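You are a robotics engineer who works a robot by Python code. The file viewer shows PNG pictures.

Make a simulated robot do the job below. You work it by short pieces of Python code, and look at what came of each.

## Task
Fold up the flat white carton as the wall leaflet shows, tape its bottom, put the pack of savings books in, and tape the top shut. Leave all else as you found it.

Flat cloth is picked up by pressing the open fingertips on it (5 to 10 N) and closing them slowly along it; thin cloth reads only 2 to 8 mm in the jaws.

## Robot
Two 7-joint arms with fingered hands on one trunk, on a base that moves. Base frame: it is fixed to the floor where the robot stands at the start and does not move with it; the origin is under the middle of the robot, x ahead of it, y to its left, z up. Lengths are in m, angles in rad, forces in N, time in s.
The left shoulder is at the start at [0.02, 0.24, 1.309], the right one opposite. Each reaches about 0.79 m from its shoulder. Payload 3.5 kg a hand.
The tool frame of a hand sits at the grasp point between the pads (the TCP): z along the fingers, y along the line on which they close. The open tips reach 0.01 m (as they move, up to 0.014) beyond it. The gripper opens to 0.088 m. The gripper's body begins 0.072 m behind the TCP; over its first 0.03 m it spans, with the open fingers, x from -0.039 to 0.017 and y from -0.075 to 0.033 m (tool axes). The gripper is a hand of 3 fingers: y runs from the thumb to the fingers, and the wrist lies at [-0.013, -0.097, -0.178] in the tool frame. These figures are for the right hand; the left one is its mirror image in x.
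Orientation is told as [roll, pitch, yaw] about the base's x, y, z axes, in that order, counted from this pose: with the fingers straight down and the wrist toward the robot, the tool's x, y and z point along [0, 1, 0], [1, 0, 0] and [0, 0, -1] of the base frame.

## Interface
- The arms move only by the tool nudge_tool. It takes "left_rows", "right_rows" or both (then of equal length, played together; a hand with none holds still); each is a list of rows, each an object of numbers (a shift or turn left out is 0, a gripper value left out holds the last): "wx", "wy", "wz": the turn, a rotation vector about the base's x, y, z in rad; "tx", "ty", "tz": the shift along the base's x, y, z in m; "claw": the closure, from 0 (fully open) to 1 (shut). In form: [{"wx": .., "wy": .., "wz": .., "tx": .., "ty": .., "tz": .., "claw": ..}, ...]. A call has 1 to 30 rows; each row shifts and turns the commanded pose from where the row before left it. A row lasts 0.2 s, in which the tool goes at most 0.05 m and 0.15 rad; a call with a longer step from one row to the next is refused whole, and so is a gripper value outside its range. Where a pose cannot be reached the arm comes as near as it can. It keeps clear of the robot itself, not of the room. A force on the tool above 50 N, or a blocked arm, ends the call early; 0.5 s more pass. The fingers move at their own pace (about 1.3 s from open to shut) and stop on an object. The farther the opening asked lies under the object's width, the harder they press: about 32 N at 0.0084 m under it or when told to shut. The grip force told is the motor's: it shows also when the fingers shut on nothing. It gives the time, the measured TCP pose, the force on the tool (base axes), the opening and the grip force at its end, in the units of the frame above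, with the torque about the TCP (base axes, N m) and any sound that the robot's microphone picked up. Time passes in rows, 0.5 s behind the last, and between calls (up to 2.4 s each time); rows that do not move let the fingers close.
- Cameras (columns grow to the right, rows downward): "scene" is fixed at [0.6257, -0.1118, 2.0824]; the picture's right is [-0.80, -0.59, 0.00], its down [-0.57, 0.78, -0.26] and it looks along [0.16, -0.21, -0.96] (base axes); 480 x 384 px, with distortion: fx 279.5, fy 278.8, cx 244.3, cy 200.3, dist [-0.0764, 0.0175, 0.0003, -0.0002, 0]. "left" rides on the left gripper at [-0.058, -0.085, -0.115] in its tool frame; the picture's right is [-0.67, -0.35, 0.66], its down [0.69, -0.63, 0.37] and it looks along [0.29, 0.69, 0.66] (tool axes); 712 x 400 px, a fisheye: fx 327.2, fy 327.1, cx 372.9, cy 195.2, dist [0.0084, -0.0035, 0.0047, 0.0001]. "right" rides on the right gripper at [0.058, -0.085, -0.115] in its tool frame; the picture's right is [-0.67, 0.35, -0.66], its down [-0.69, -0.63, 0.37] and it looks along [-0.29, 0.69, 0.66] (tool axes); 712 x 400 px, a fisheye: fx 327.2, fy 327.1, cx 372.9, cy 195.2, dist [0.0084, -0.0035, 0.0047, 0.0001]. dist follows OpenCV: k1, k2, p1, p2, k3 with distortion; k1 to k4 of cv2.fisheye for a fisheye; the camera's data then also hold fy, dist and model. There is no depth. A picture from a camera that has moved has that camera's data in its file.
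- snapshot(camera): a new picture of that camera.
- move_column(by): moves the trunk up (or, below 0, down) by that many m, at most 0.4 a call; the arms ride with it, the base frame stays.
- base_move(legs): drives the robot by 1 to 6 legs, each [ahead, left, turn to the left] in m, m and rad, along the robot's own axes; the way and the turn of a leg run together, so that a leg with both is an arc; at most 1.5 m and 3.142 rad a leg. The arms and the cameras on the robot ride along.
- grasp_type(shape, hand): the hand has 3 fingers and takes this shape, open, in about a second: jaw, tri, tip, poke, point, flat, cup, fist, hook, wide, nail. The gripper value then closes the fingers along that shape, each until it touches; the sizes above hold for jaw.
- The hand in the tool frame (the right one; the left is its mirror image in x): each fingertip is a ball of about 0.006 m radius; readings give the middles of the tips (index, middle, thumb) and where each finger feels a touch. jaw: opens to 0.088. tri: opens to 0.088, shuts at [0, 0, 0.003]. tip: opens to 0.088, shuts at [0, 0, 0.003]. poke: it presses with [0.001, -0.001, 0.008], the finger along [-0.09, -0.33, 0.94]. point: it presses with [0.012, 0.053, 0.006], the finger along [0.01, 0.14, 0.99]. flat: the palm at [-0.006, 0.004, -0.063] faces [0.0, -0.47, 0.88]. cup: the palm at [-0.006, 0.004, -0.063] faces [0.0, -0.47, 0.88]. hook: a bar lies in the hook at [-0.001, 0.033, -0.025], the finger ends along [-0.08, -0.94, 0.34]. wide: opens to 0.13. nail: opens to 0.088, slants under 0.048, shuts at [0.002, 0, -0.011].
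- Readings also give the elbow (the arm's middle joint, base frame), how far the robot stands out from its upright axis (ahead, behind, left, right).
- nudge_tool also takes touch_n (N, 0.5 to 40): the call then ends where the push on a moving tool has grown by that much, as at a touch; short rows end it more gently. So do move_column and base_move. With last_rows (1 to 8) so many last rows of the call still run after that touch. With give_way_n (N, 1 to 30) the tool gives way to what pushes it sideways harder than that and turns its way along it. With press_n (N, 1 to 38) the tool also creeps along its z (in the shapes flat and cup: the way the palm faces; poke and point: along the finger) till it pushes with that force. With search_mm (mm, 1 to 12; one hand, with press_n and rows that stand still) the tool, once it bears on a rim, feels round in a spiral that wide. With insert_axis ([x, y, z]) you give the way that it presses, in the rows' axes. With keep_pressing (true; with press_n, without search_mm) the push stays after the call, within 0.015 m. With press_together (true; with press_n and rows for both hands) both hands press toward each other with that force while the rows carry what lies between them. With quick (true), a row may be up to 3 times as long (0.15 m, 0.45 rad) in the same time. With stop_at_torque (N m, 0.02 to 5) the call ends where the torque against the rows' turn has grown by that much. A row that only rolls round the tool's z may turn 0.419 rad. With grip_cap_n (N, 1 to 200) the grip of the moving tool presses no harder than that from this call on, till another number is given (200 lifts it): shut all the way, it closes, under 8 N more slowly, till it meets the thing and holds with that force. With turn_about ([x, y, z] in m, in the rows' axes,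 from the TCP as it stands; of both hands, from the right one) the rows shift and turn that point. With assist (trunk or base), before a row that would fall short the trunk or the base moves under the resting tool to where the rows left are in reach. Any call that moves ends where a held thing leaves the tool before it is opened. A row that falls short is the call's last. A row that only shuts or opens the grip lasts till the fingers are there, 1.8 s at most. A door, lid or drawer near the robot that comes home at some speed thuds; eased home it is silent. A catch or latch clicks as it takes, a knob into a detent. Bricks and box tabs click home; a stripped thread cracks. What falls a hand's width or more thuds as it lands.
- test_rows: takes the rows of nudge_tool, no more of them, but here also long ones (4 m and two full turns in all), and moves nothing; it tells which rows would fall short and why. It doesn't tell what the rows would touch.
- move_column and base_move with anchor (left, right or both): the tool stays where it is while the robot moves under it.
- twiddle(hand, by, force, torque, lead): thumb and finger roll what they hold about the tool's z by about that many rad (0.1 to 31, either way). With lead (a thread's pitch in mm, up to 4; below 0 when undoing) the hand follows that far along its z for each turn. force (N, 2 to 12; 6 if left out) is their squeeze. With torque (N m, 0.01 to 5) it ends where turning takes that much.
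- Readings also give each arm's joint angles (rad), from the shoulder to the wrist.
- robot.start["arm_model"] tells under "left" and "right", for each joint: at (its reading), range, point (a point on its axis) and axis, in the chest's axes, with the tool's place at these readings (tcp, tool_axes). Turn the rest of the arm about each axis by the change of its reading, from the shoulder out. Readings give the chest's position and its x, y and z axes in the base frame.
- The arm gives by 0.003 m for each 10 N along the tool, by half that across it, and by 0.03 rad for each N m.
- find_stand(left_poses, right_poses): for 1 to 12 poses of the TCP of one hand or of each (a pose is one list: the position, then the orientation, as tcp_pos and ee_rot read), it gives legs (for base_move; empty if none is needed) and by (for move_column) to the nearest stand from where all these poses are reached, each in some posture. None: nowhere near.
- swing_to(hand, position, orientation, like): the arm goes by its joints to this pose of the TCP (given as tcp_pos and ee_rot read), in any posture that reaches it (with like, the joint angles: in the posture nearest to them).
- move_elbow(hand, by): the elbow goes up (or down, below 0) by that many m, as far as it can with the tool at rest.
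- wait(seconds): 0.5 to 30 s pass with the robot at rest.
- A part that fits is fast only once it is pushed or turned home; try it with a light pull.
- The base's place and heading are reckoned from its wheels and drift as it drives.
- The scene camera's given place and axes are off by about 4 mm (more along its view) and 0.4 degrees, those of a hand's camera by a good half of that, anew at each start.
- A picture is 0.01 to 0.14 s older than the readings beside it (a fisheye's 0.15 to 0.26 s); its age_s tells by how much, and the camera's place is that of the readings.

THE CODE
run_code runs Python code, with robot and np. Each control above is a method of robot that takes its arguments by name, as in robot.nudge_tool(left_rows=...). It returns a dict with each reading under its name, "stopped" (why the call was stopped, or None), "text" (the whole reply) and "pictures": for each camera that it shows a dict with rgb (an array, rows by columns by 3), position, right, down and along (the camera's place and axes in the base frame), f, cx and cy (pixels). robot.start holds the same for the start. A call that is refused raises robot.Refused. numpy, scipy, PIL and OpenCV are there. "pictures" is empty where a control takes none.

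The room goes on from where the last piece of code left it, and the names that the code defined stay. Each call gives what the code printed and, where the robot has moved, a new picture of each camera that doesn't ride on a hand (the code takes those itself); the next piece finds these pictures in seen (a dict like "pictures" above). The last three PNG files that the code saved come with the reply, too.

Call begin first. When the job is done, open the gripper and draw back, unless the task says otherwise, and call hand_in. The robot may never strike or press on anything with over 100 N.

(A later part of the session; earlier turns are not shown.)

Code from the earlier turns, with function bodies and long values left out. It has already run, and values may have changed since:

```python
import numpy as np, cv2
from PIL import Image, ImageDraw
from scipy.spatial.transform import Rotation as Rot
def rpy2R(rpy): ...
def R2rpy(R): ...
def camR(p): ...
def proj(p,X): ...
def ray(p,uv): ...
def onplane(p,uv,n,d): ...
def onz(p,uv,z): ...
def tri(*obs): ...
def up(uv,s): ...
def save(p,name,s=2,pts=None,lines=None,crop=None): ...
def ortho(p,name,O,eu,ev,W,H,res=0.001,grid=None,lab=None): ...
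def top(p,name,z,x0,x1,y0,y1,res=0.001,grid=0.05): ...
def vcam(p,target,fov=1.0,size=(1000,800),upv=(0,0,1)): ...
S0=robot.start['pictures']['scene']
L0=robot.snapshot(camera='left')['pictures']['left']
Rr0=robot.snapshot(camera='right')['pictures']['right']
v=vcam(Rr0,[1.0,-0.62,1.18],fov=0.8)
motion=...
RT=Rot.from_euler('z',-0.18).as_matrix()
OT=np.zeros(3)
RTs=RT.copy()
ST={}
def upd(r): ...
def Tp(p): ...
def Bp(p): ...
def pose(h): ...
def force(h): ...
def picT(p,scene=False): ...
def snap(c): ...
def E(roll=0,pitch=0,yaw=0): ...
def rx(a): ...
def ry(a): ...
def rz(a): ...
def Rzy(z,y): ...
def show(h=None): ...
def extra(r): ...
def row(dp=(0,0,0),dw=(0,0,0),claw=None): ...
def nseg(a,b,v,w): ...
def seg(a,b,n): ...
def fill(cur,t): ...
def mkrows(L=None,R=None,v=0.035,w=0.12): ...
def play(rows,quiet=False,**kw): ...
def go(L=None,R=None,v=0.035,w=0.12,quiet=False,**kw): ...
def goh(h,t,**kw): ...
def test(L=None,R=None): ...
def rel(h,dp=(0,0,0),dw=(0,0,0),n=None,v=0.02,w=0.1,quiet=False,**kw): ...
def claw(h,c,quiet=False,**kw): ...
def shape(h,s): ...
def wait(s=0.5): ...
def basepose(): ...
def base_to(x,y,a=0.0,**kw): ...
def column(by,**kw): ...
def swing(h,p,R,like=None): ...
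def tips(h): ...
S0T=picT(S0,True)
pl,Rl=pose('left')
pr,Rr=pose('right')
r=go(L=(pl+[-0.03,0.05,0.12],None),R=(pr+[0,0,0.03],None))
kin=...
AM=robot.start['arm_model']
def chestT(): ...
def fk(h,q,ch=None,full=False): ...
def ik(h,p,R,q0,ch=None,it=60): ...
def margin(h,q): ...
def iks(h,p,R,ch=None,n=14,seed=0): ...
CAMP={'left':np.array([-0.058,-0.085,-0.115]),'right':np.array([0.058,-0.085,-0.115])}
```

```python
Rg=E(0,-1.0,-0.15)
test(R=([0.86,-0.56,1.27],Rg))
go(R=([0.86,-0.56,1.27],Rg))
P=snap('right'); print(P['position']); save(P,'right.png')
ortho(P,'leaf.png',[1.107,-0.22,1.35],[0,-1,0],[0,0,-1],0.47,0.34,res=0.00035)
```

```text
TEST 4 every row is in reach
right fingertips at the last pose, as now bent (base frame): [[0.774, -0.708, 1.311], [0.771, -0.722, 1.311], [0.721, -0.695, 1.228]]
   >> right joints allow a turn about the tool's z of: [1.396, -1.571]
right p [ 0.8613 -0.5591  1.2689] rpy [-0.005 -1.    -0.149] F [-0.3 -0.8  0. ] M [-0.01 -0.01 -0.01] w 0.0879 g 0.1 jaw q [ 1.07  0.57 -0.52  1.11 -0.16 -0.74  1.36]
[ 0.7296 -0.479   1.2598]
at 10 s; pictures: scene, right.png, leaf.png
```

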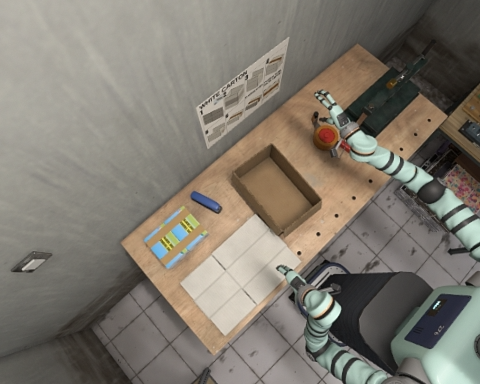

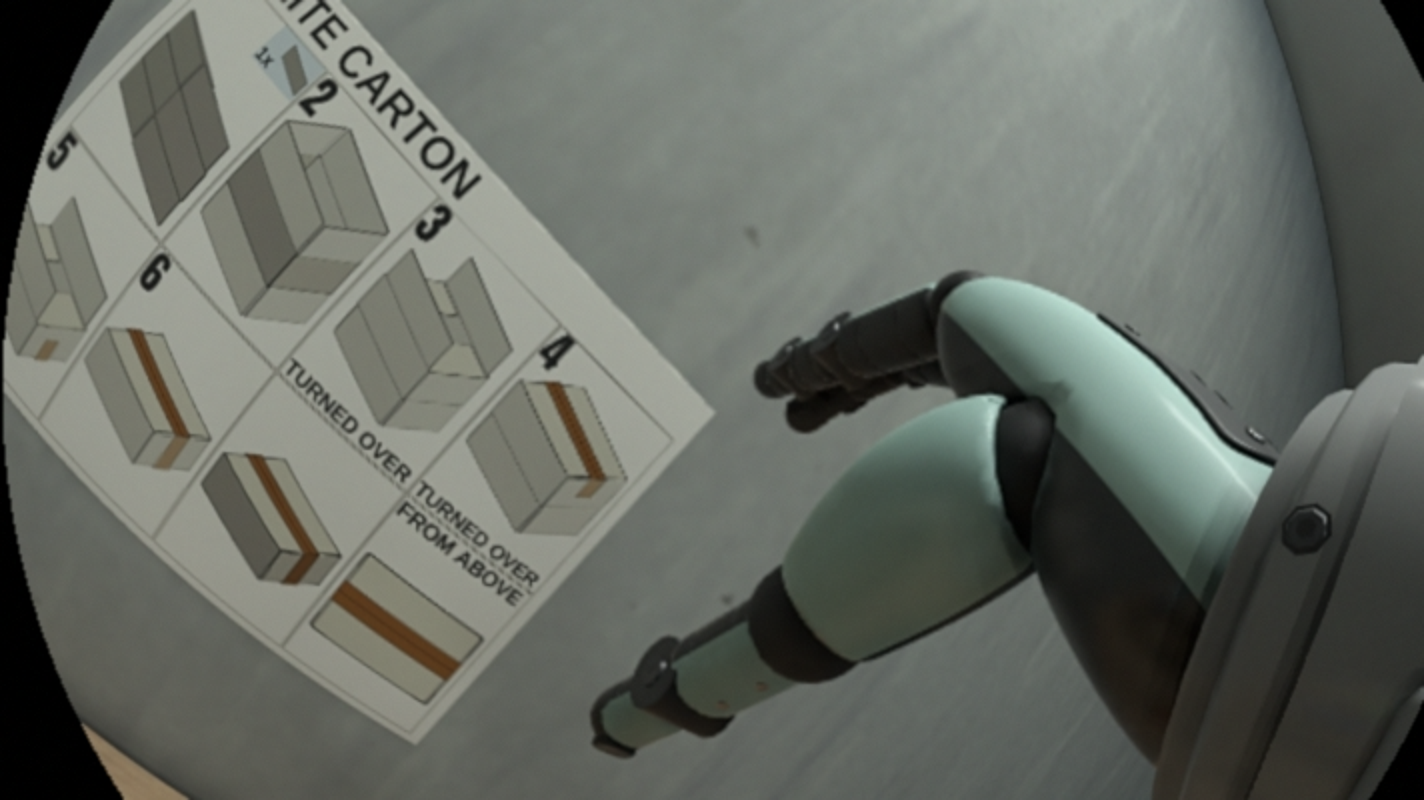

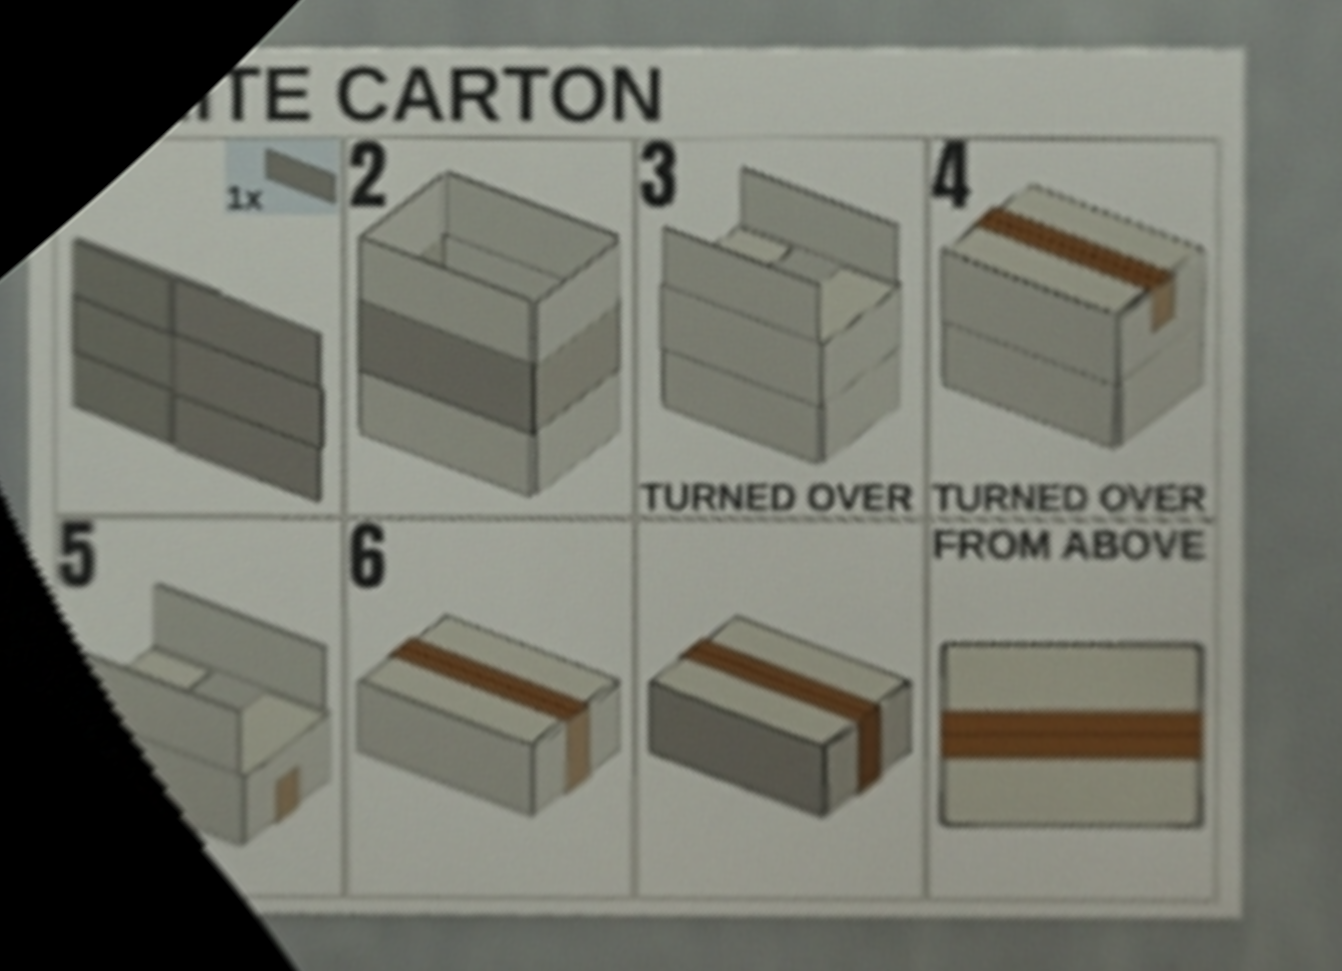

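```python
LEAF=P
def look_pose(h,campos,R): return (np.array(campos)-R@CAMP[h],R)
t=look_pose('right',[0.68,-0.68,1.2],E(0,0.15,0.0))
print(t[0])
test(R=t)
go(R=t)
G1=snap('right'); save(G1,'right.png')
top(G1,'gun1.png',0.92,0.62,1.0,-0.9,-0.58,res=0.0004,grid=0.05)
```

```text
[ 0.7469 -0.738   1.0736]
TEST 4 every row is in reach
right fingertips at the last pose, as now bent (base frame): [[0.649, -0.863, 1.066], [0.647, -0.877, 1.065], [0.552, -0.851, 1.081]]
   >> right joints allow a turn about the tool's z of: [0.873, 0.0]
right p [ 0.7442 -0.7374  1.075 ] rpy [0.001 0.146 0.001] F [-0.4 -0.1  0. ] M [-0.02  0.02 -0.01] w 0.0879 g 0.0 jaw q [ 1.17  0.78 -0.65  0.52  1.51 -1.3   0.22]
at 13 s; pictures: scene, right.png, gun1.png
```

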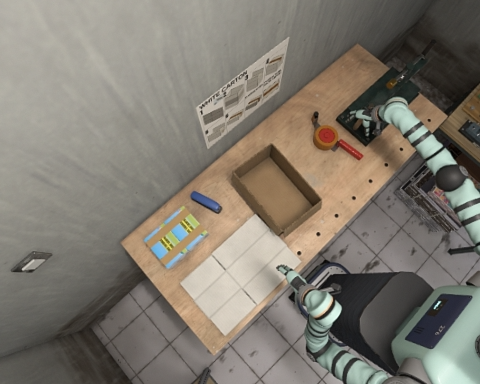

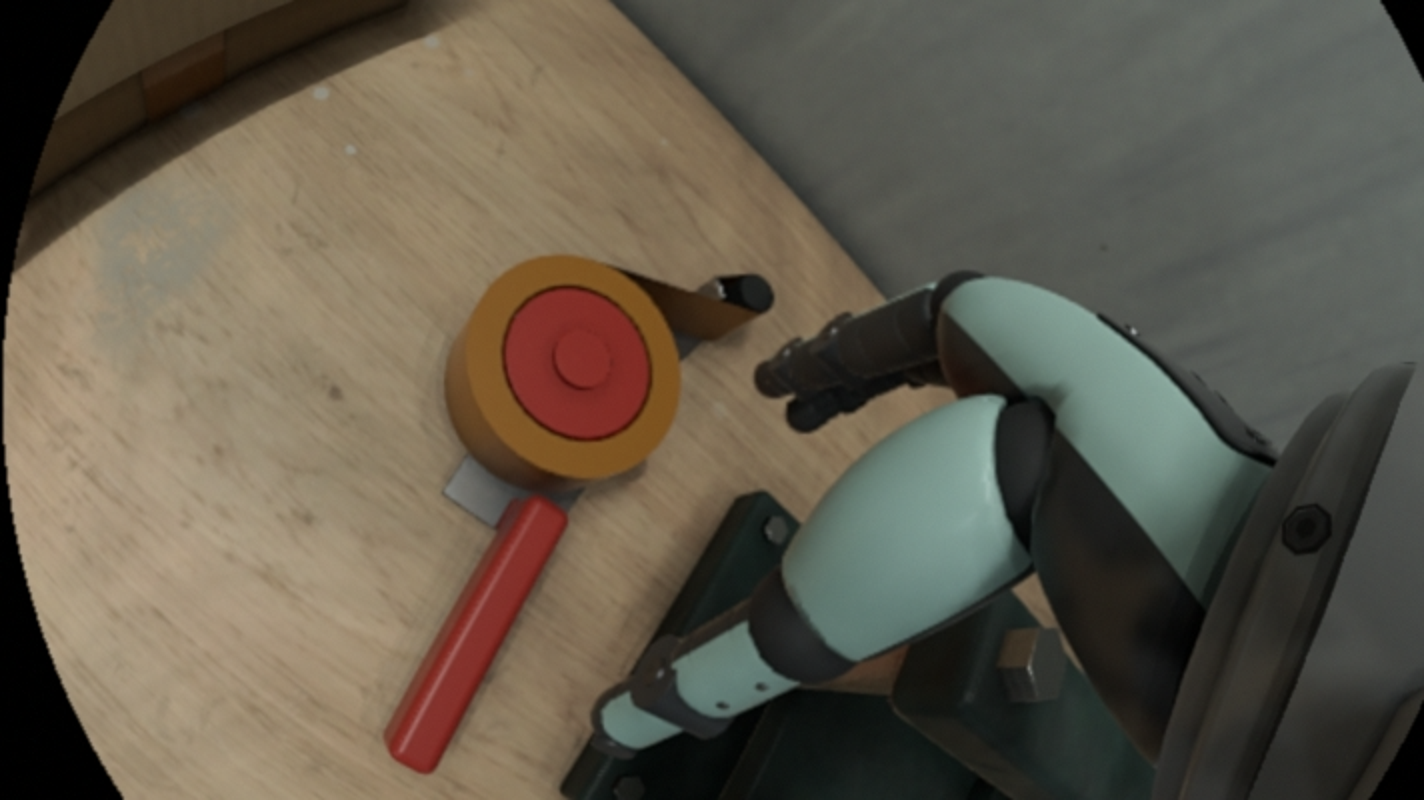

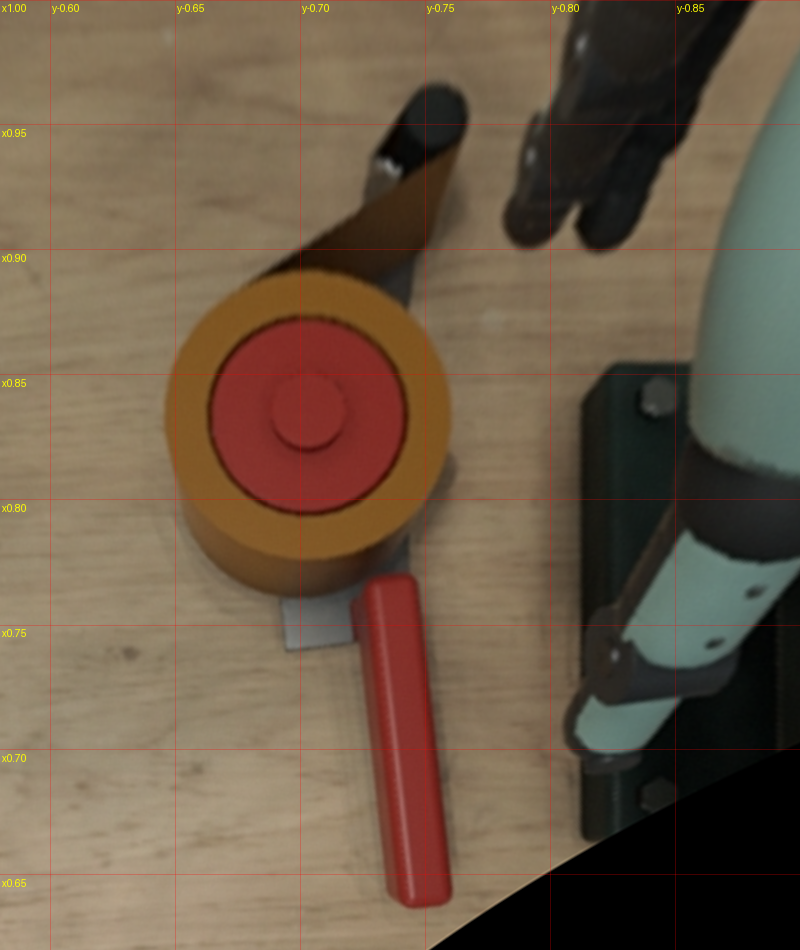

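```python
go(R=([0.62,-0.66,1.13],E(0,-0.2,0)))
base_to(0.15,-0.45,0)
t=look_pose('right',[0.87,-0.70,1.12],E(0,-0.1,-0.2))
print(t[0]); test(R=t)
```

```text
>> right joints allow a turn about the tool's z of: [1.222, -4.712]
right p [ 0.6194 -0.6595  1.1315] rpy [ 0.003 -0.19  -0.003] F [0.  1.  0.5] M [ 0.01 -0.02  0.03] w 0.0879 g 0.1 jaw q [ 0.65  1.33 -0.56  1.91  1.22 -1.18  1.12]
base (array([ 0.1495, -0.4468]), np.float64(-0.0020000000000000295)) [0.584, 0.254, 0.344, 0.588]
[ 0.9526 -0.7759  1.0141]
TEST 3 right hand would fall short: row 3 (row 3: the arm is stretched; short by 0.085 m and 0.07 rad; the last pose is in reach with the trunk moved by -0.3 m; with assist the robot looks for a place from which the rows are in reach)
right fingertips at the last pose, as now bent (base frame): [[0.845, -0.947, 1.018], [0.841, -0.96, 1.017], [0.752, -0.915, 1.009]]
at 16 s; pictures: scene
```

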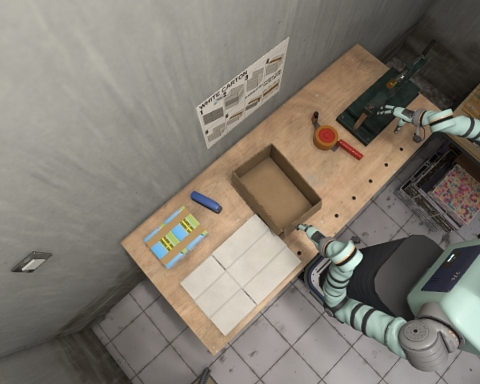

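```python
G2=snap('right'); save(G2,'right0.png')
t=look_pose('right',[0.80,-0.61,1.06],E(0,-0.6,-0.25))
print(t[0]); test(R=[([0.67,-0.70,1.13],None),t])
```

```text
[ 0.9165 -0.6996  1.0131]
TEST 4 right hand would fall short: row 4 (row 4: the arm is stretched; short by 0.004 m and 0.0 rad; the last pose is in reach with the trunk moved by -0.1 m; with assist the robot looks for a place from which the rows are in reach)
right fingertips at the last pose, as now bent (base frame): [[0.816, -0.865, 1.04], [0.812, -0.878, 1.039], [0.739, -0.835, 0.985]]
at 16 s; pictures: scene, right0.png
```

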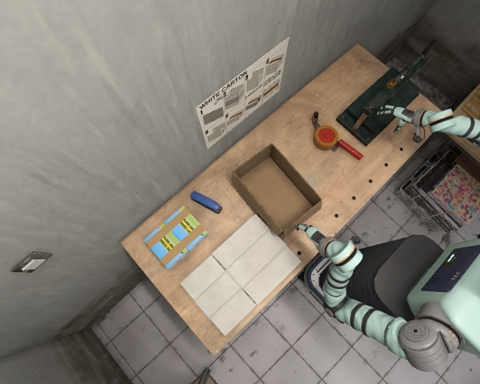

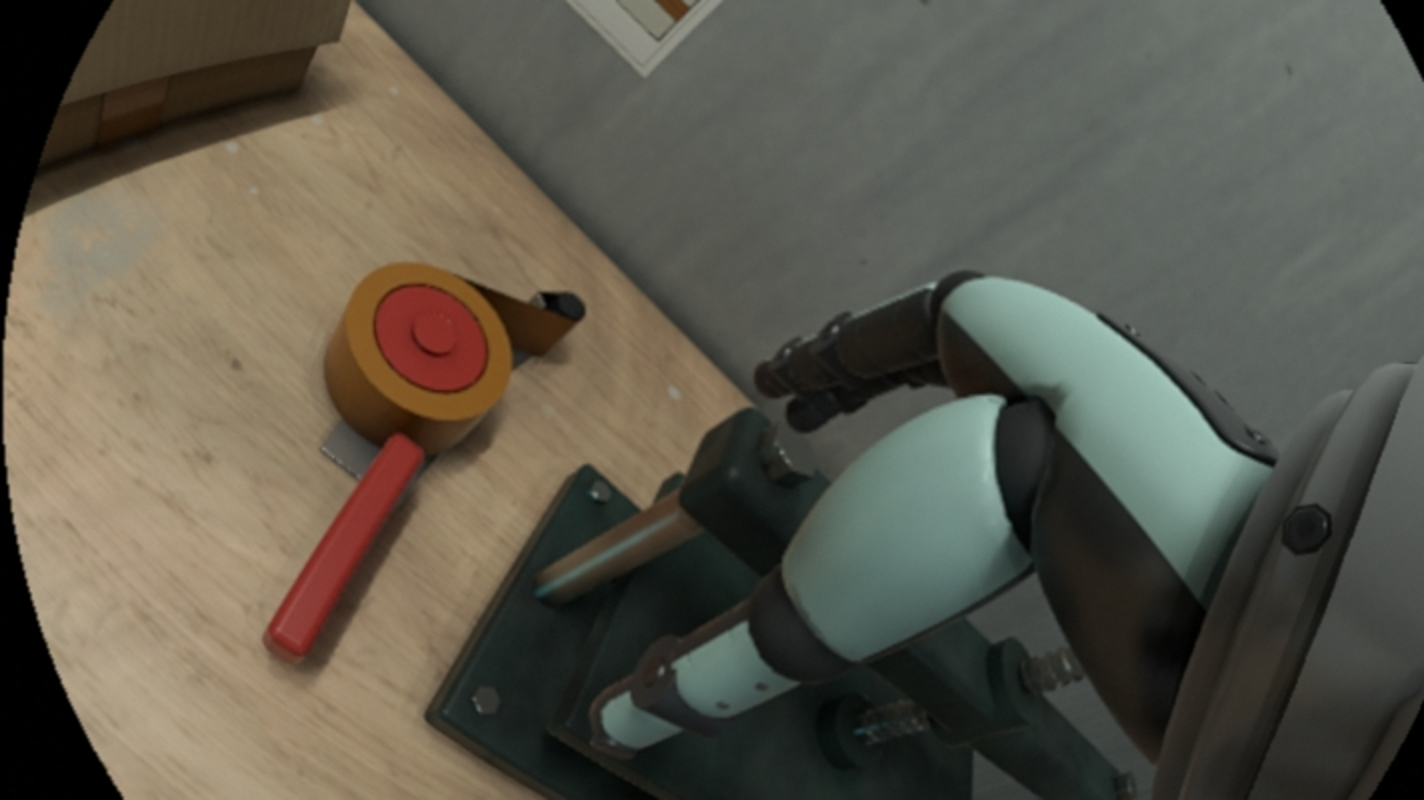

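```python
print('bolt top',tri((G1,up((1035,645),2)),(G2,up((785,445),2))))
print('base bolt',tri((G1,up((775,530),2)),(G2,up((599,491),2))))
print('hub',tri((G1,up((583,359),2)),(G2,up((435,331),2))))
t=look_pose('right',[0.79,-0.61,1.06],E(0,-0.6,-0.25))
go(R=[([0.67,-0.68,1.13],None),t])
G3=snap('right'); save(G3,'right.png')
v=vcam(G3,[0.92,-0.73,0.905],fov=0.6); save(v,'v1.png',1)
```

```text
bolt top (array([ 0.7709, -0.8501,  1.092 ]), array([0.0007, 0.0007]))
base bolt (array([ 0.8447, -0.8471,  0.9129]), array([0., 0.]))
hub (array([ 0.8257, -0.7025,  0.9383]), array([0.0006, 0.0006]))
   >> right joints allow a turn about the tool's z of: [0.175, -0.524]
right p [ 0.906  -0.6999  1.0131] rpy [ 0.001 -0.599 -0.251] F [ 0.1 -0.5 -0.2] M [ 0.03 -0.03 -0.02] w 0.0879 g 0.0 jaw q [ 1.1   0.35 -0.9   0.5  -0.13 -0.59  1.67]
at 20 s; pictures: scene, right.png, v1.png
```

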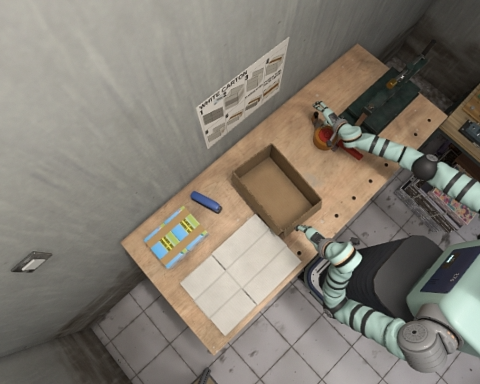

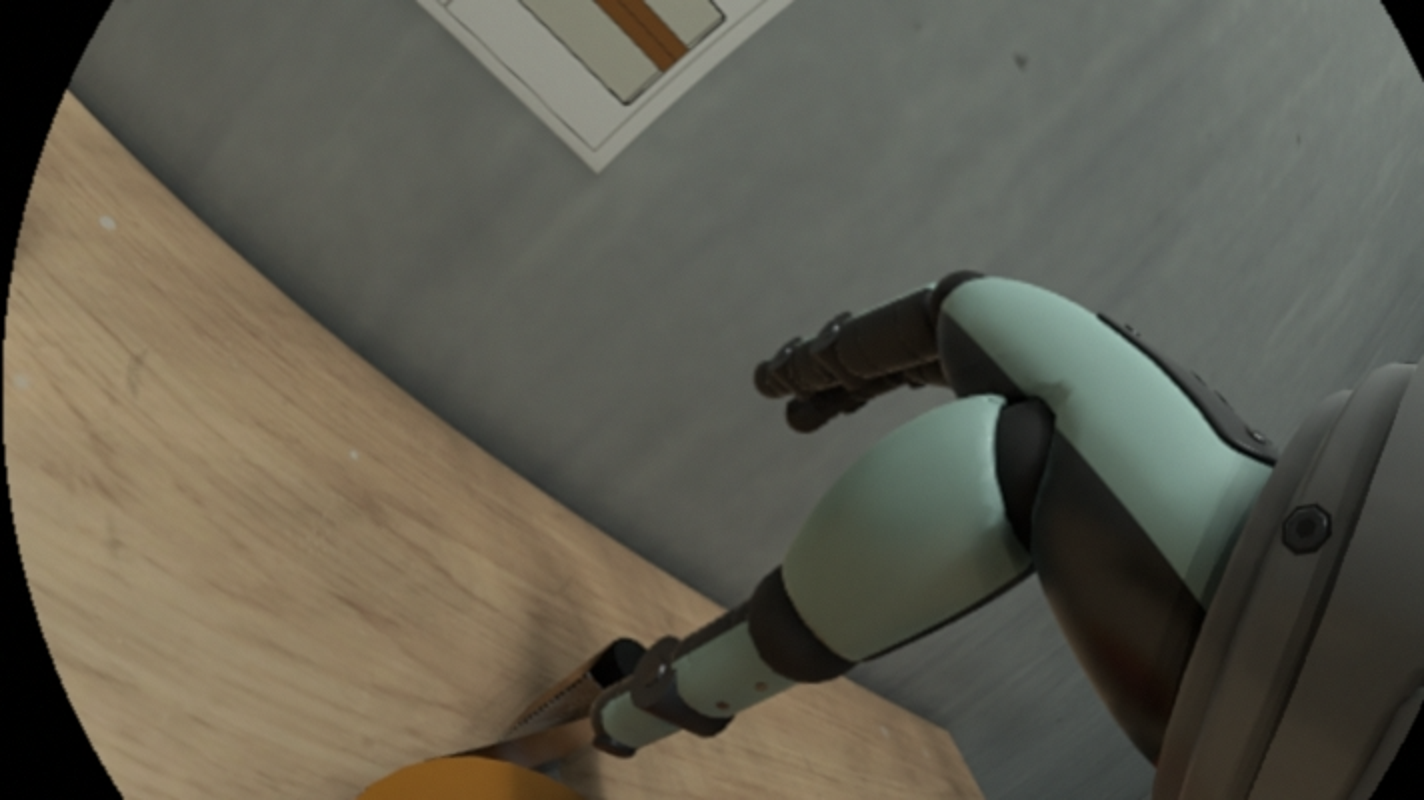

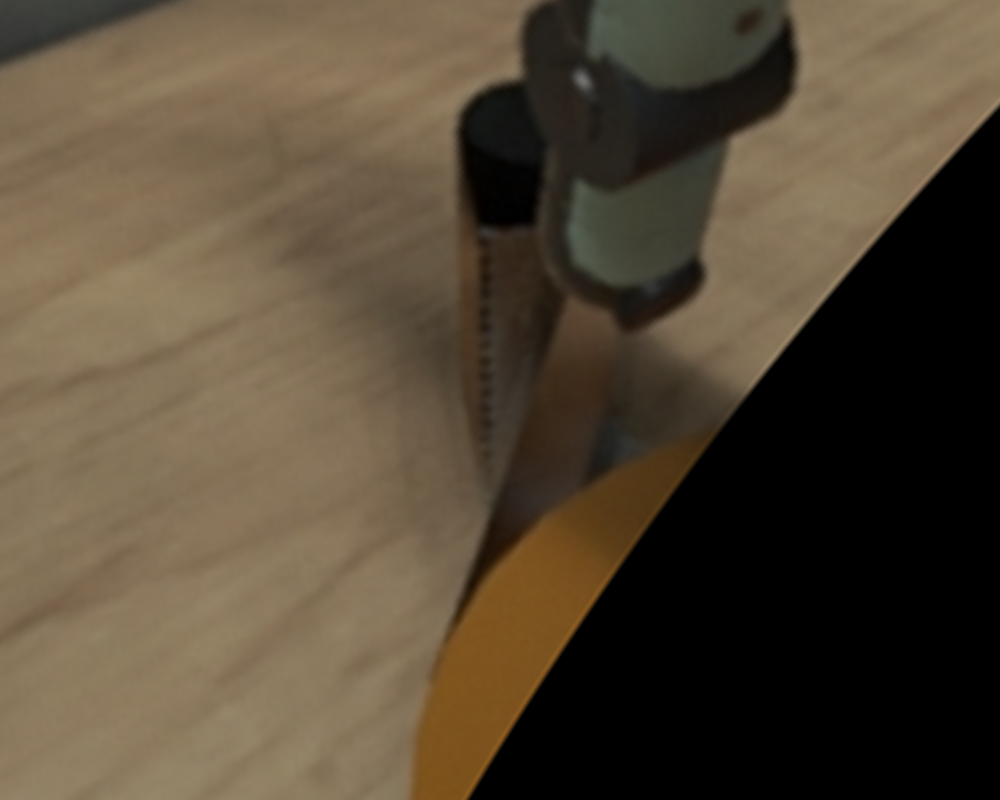

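```python
t1=look_pose('right',[0.82,-0.62,1.13],E(0,-0.05,-0.7)); print(t1[0])
t2=look_pose('right',[0.70,-0.60,1.09],E(0,0.1,-0.6)); print(t2[0])
test(R=[t1]); test(R=[t1,t2])
```

```text
[ 0.852  -0.7228  1.0194]
[ 0.7276 -0.6891  0.9671]
TEST 3 right hand would fall short: row 3 (row 3: the arm is stretched; short by 0.004 m and 0.052 rad; the last pose is in reach with the trunk moved by -0.15 m; with assist the robot looks for a place from which the rows are in reach)
right fingertips at the last pose, as now bent (base frame): [[0.745, -0.898, 1.02], [0.734, -0.907, 1.02], [0.678, -0.825, 1.016]]
TEST 5 right hand would fall short: row 3 (row 3: the arm is stretched; short by 0.004 m and 0.052 rad; another posture of the arm reaches the last pose; with assist the robot looks for a place from which the rows are in reach)
right fingertips at the last pose, as now bent (base frame): [[0.631, -0.838, 0.961], [0.622, -0.849, 0.96], [0.557, -0.773, 0.971]]
at 20 s; pictures: scene
```

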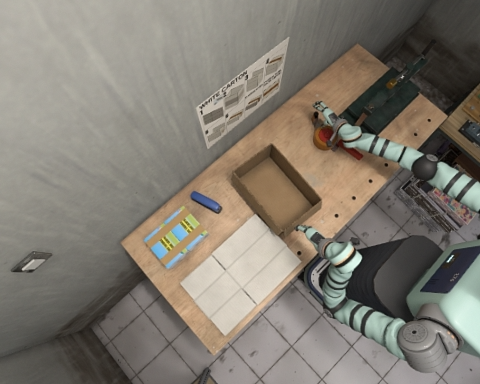

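```python
pl,_=pose('left')
go(L=([0.56,pl[1]+0.03,1.25],E(0,-0.4,0)),R=([0.80,-0.68,1.2],E(0,-0.5,-0.3)))
CH={}
CH[0]=chestT()[0]-np.r_[basepose()[0],0],chestT()[1]
column(-0.1); show(); print(ST['chest axes'],ST['stands out'])
CH[-0.1]=chestT()[0]-np.r_[basepose()[0],0],chestT()[1]
test(R=[t1]); test(R=[t1,t2])
```

```text
>> left joints allow a turn about the tool's z of: [2.618, 0.0] | right joints allow a turn about the tool's z of: [1.745, -2.269]
left p [ 0.5634 -0.2191  1.2507] rpy [-0.002 -0.396  0.002] F [ 0.3 -0.3  0.4] M [-0.    0.02 -0.01] w 0.0878 g 0.1 jaw q [ 0.65  0.62  0.    2.52  1.59 -2.66  1.74]
right p [ 0.8    -0.6774  1.2006] rpy [-0.002 -0.501 -0.295] F [-0.5 -0.2  0. ] M [-0.    0.01  0.02] w 0.0879 g 0.0 jaw q [ 1.    0.67 -0.59  1.58  0.64 -1.64  1.49]
   >> the left hand was carried 0.015 m aside
chest [ 0.1457 -0.4478  1.2035] [-0.28, 0.175]
left p [ 0.5772 -0.217   1.1207] rpy [-0.001 -0.333  0.003] F [ 0.3  0.6 -0.7] M [ 0.    0.   -0.01] w 0.0878 g 0.0 jaw q [ 0.65  0.62  0.    2.52  1.6  -2.67  1.74]
right p [ 0.8005 -0.6783  1.1022] rpy [ 0.    -0.502 -0.295] F [-0.6  0.4  0.7] M [-0.03  0.04 -0.02] w 0.0879 g 0.0 jaw q [ 0.88  0.23 -0.04  1.68  0.28 -1.7   0.98]
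[[0.9797, -0.1815, -0.0848], [0.1821, 0.9833, -0.0008], [0.0835, -0.0147, 0.9964]] [0.706, 0.254, 0.461, 0.324]
TEST 2 every row is in reach
right fingertips at the last pose, as now bent (base frame): [[0.744, -0.899, 1.018], [0.733, -0.909, 1.017], [0.677, -0.826, 1.014]]
TEST 4 every row is in reach
right fingertips at the last pose, as now bent (base frame): [[0.63, -0.84, 0.958], [0.621, -0.851, 0.957], [0.557, -0.774, 0.969]]
at 24 s; pictures: scene
```

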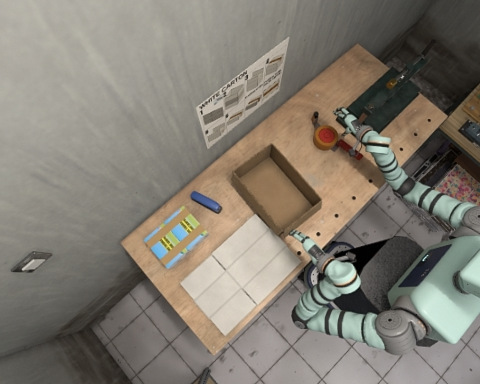

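```python
t1=look_pose('right',[0.86,-0.63,1.12],E(0,0.0,-0.55)); print(t1[0])
test(R=t1)
go(R=t1); G4=snap('right'); save(G4,'right.png')
v=vcam(G4,[0.92,-0.73,0.905],fov=0.6); save(v,'v1.png',1)
```

```text
[ 0.9021 -0.7239  1.005 ]
TEST 2 right hand would fall short: row 2 (row 2: the arm is stretched; short by 0.016 m and 0.052 rad; the last pose is in reach with the trunk moved by -0.05 m; with assist the robot looks for a place from which the rows are in reach)
right fingertips at the last pose, as now bent (base frame): [[0.797, -0.904, 1.001], [0.789, -0.915, 1.0], [0.721, -0.841, 1.002]]
   >> right hand out of reach, approached as far as the arm can: row 5 (row 5: the arm is stretched; short by 0.015 m and 0.052 rad) | right joints allow a turn about the tool's z of: [0.0, -0.698]
right p [ 0.8936 -0.7198  1.0121] rpy [ 0.    -0.051 -0.529] F [ 0.4 -0.   0.5] M [ 0.04  0.01 -0.01] w 0.0879 g 0.1 jaw q [ 1.49  0.3   0.    0.24  0.23 -1.25  1.02]
at 26 s; pictures: scene, right.png, v1.png
```

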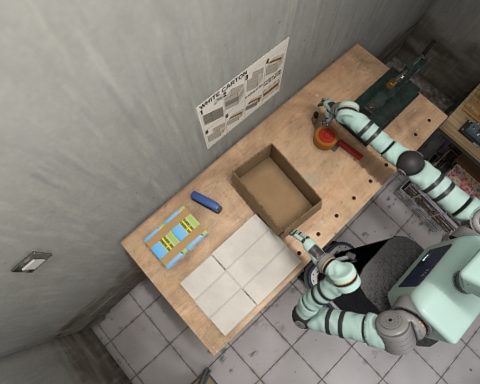

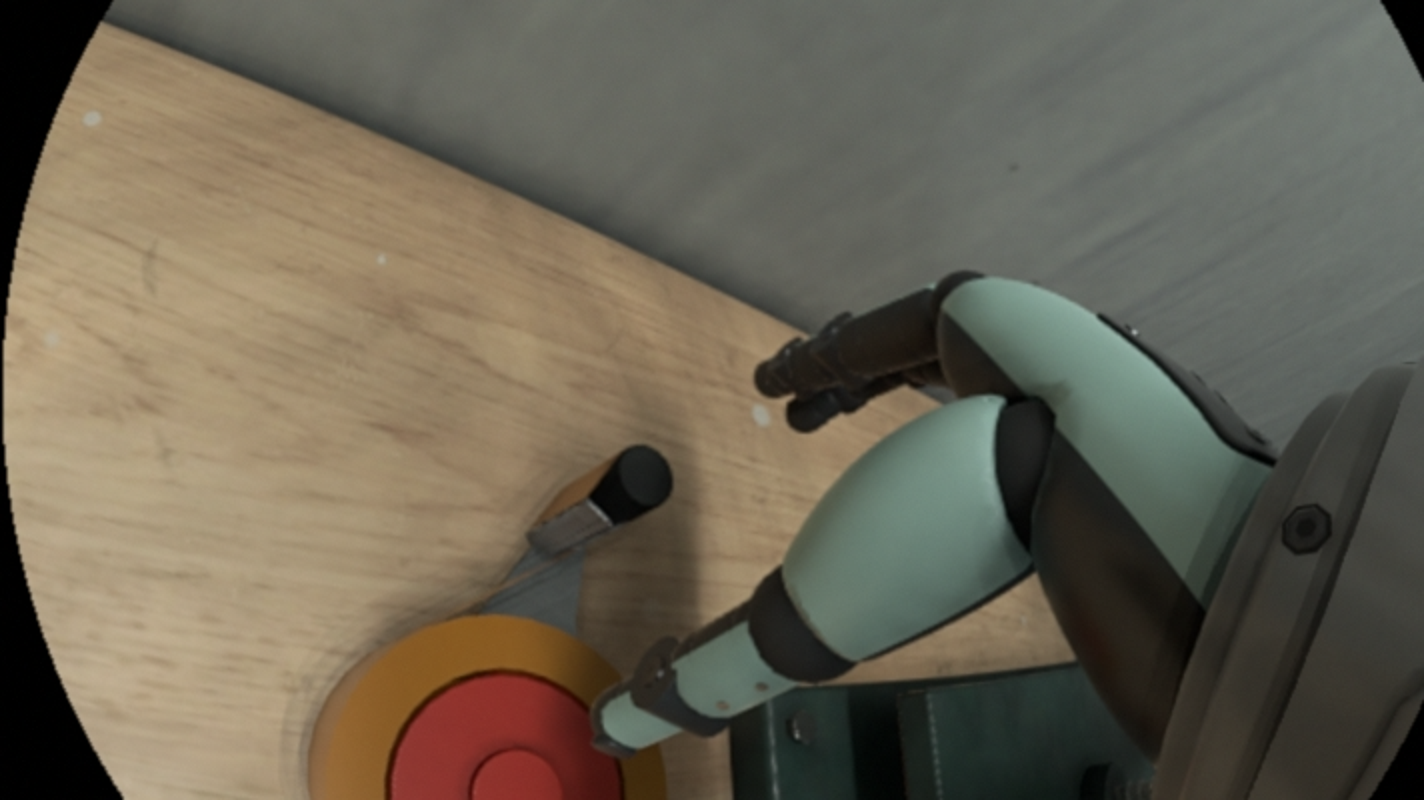

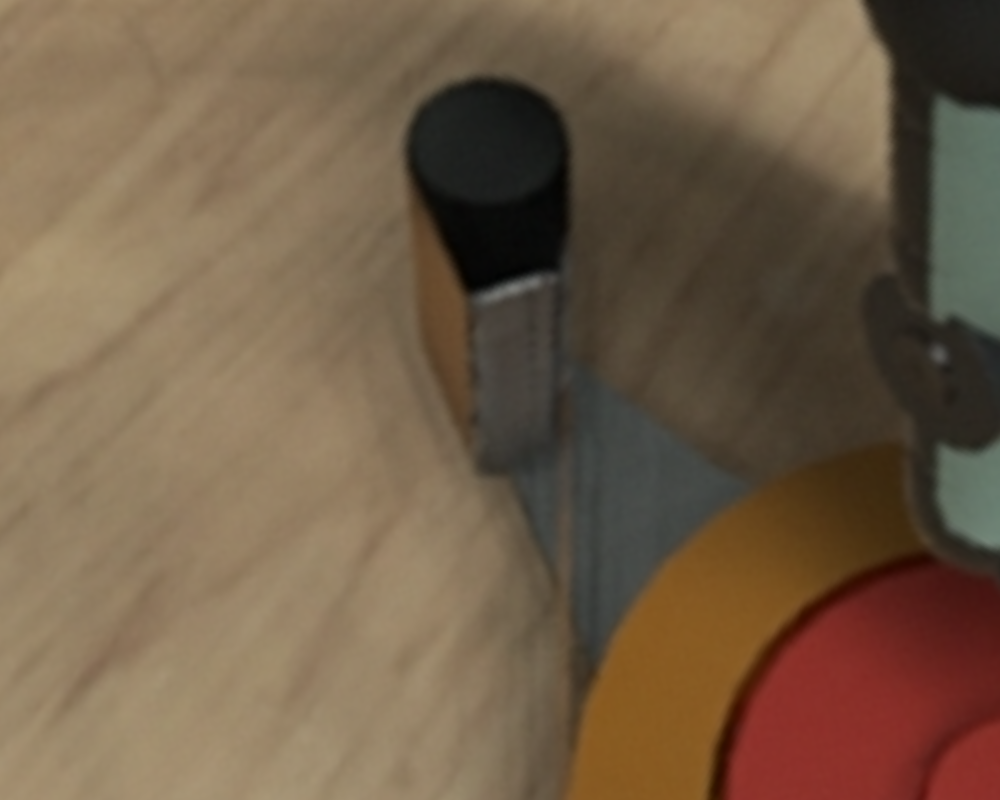

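```python
print('roller top',tri((G4,up((645,477),2)),(G1,up((755,294),2)),(G2,up((569,305),2))))
print('hub',tri((G4,up((517,792),2)),(G1,up((583,359),2)),(G2,up((435,331),2))))
print('plate corner',tri((G1,up((442,491),2)),(G2,up((320,449),2))))
print('handle end top',tri((G1,up((411,752),2)),(G2,up((284,642),2))))
print('handle start top',tri((G1,up((548,508),2)),(G2,up((407,441),2))))
go(R=t2); G5=snap('right'); save(G5,'right.png')
a=top(G4,None,0.932,0.80,0.98,-0.80,-0.64,res=0.00025,grid=0.02)
b=top(G1,None,0.932,0.80,0.98,-0.80,-0.64,res=0.00025,grid=0.02)
def hcat(ims,name):
    W=sum(i.width for i in ims); H=max(i.height for i in ims); o=Image.new('RGB',(W,H)); x=0
    for i in ims: o.paste(i,(x,0)); x+=i.width
    o.save(name)
hcat([a,b],'v1.png')
```

```text
roller top (array([ 0.9362, -0.7505,  0.9355]), array([0.0004, 0.0005, 0.0004]))
hub (array([ 0.8253, -0.7021,  0.9385]), array([0.0008, 0.0002, 0.001 ]))
plate corner (array([ 0.751 , -0.6971,  0.8763]), array([0.0009, 0.0009]))
handle end top (array([ 0.6424, -0.7503,  0.9121]), array([0.0003, 0.0003]))
handle start top (array([ 0.7654, -0.7345,  0.9258]), array([0.0004, 0.0004]))
   >> right joints allow a turn about the tool's z of: [1.396, -2.443]
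right p [ 0.7254 -0.69    0.9682] rpy [-0.002  0.101 -0.596] F [-0.3  0.2  0. ] M [-0.03 -0.01 -0.01] w 0.0879 g 0.1 jaw q [ 0.8   0.16  0.03  1.57  0.68 -2.33  1.5 ]
at 28 s; pictures: scene, right.png, v1.png
```

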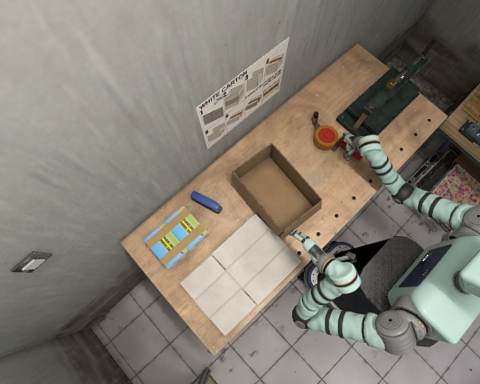

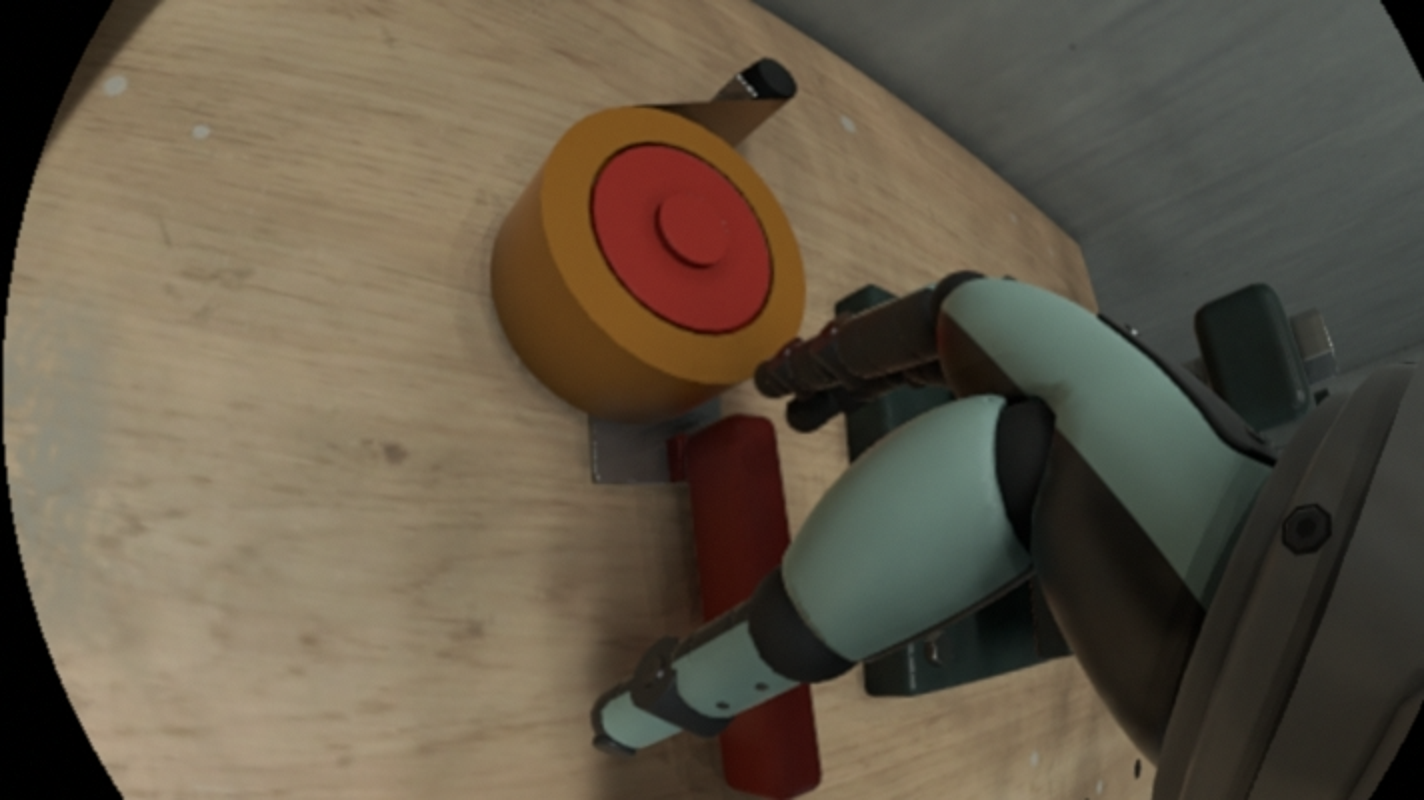

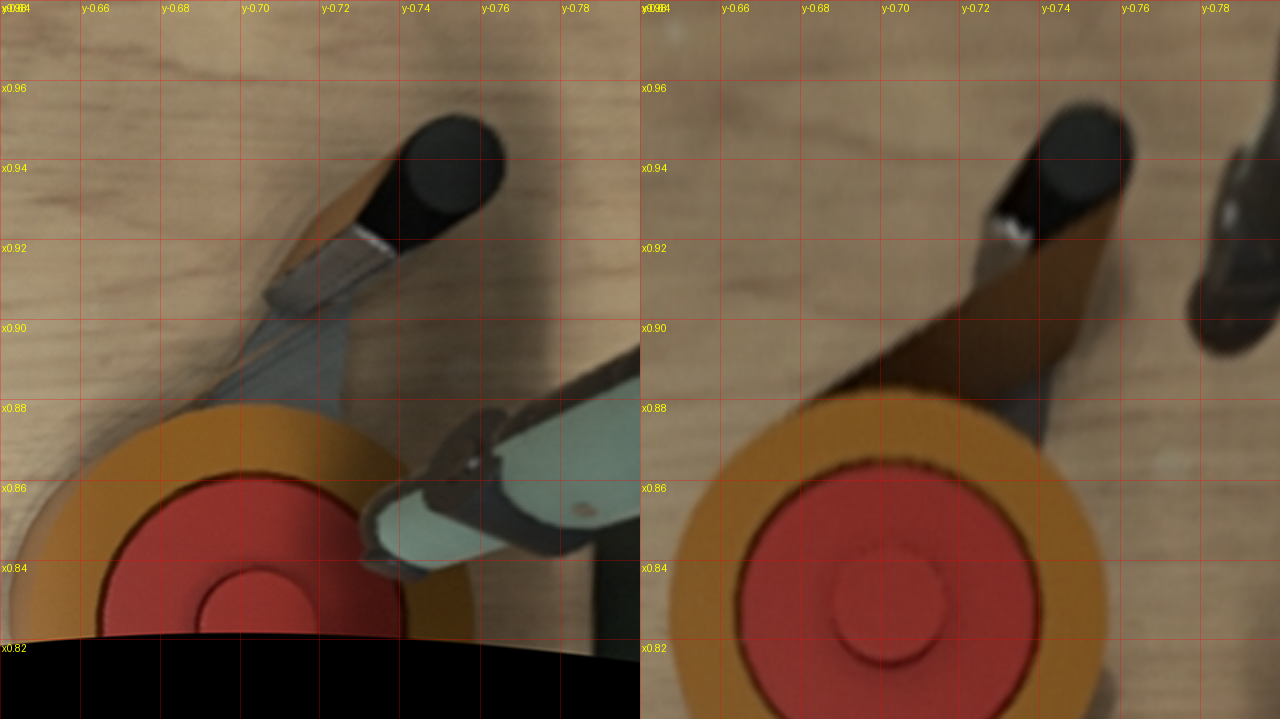

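```python
go(R=([0.66,-0.66,1.15],E(0,-0.4,-0.2)),L=([0.58,-0.22,1.18],E(0,-0.5,0)))
B1=snap('right'); 
base_to(0.12,-0.2,0)
B2=snap('right'); B2l=snap('left'); save(B2,'right.png'); save(B2l,'left.png')
```

```text
>> left hand out of reach, approached as far as the arm can: row 2 (row 2: joint 4 at its end (1 is at the shoulder); short by 0.01 m and 0.035 rad) | left joints allow a turn about the tool's z of: [2.618, 0.0] | right joints allow a turn about the tool's z of: [1.571, -2.793]
left p [ 0.5811 -0.22    1.1315] rpy [-0.002 -0.351 -0.   ] F [-0.   0.1 -0.7] M [ 0.03 -0.01 -0.02] w 0.0878 g 0.2 jaw q [ 0.69  0.64 -0.01  2.52  1.61 -2.67  1.77]
right p [ 0.7017 -0.6795  1.028 ] rpy [ 0.026 -0.063 -0.47 ] F [-0.2 -0.5  0.2] M [-0.01 -0.01 -0.02] w 0.0879 g 0.0 jaw q [ 0.78  0.21 -0.03  1.85  0.81 -2.47  1.53]
base (array([ 0.123 , -0.2125]), np.float64(0.002999999999999975)) [0.61, 0.247, 0.463, 0.325]
at 32 s; pictures: scene, right.png, left.png
```

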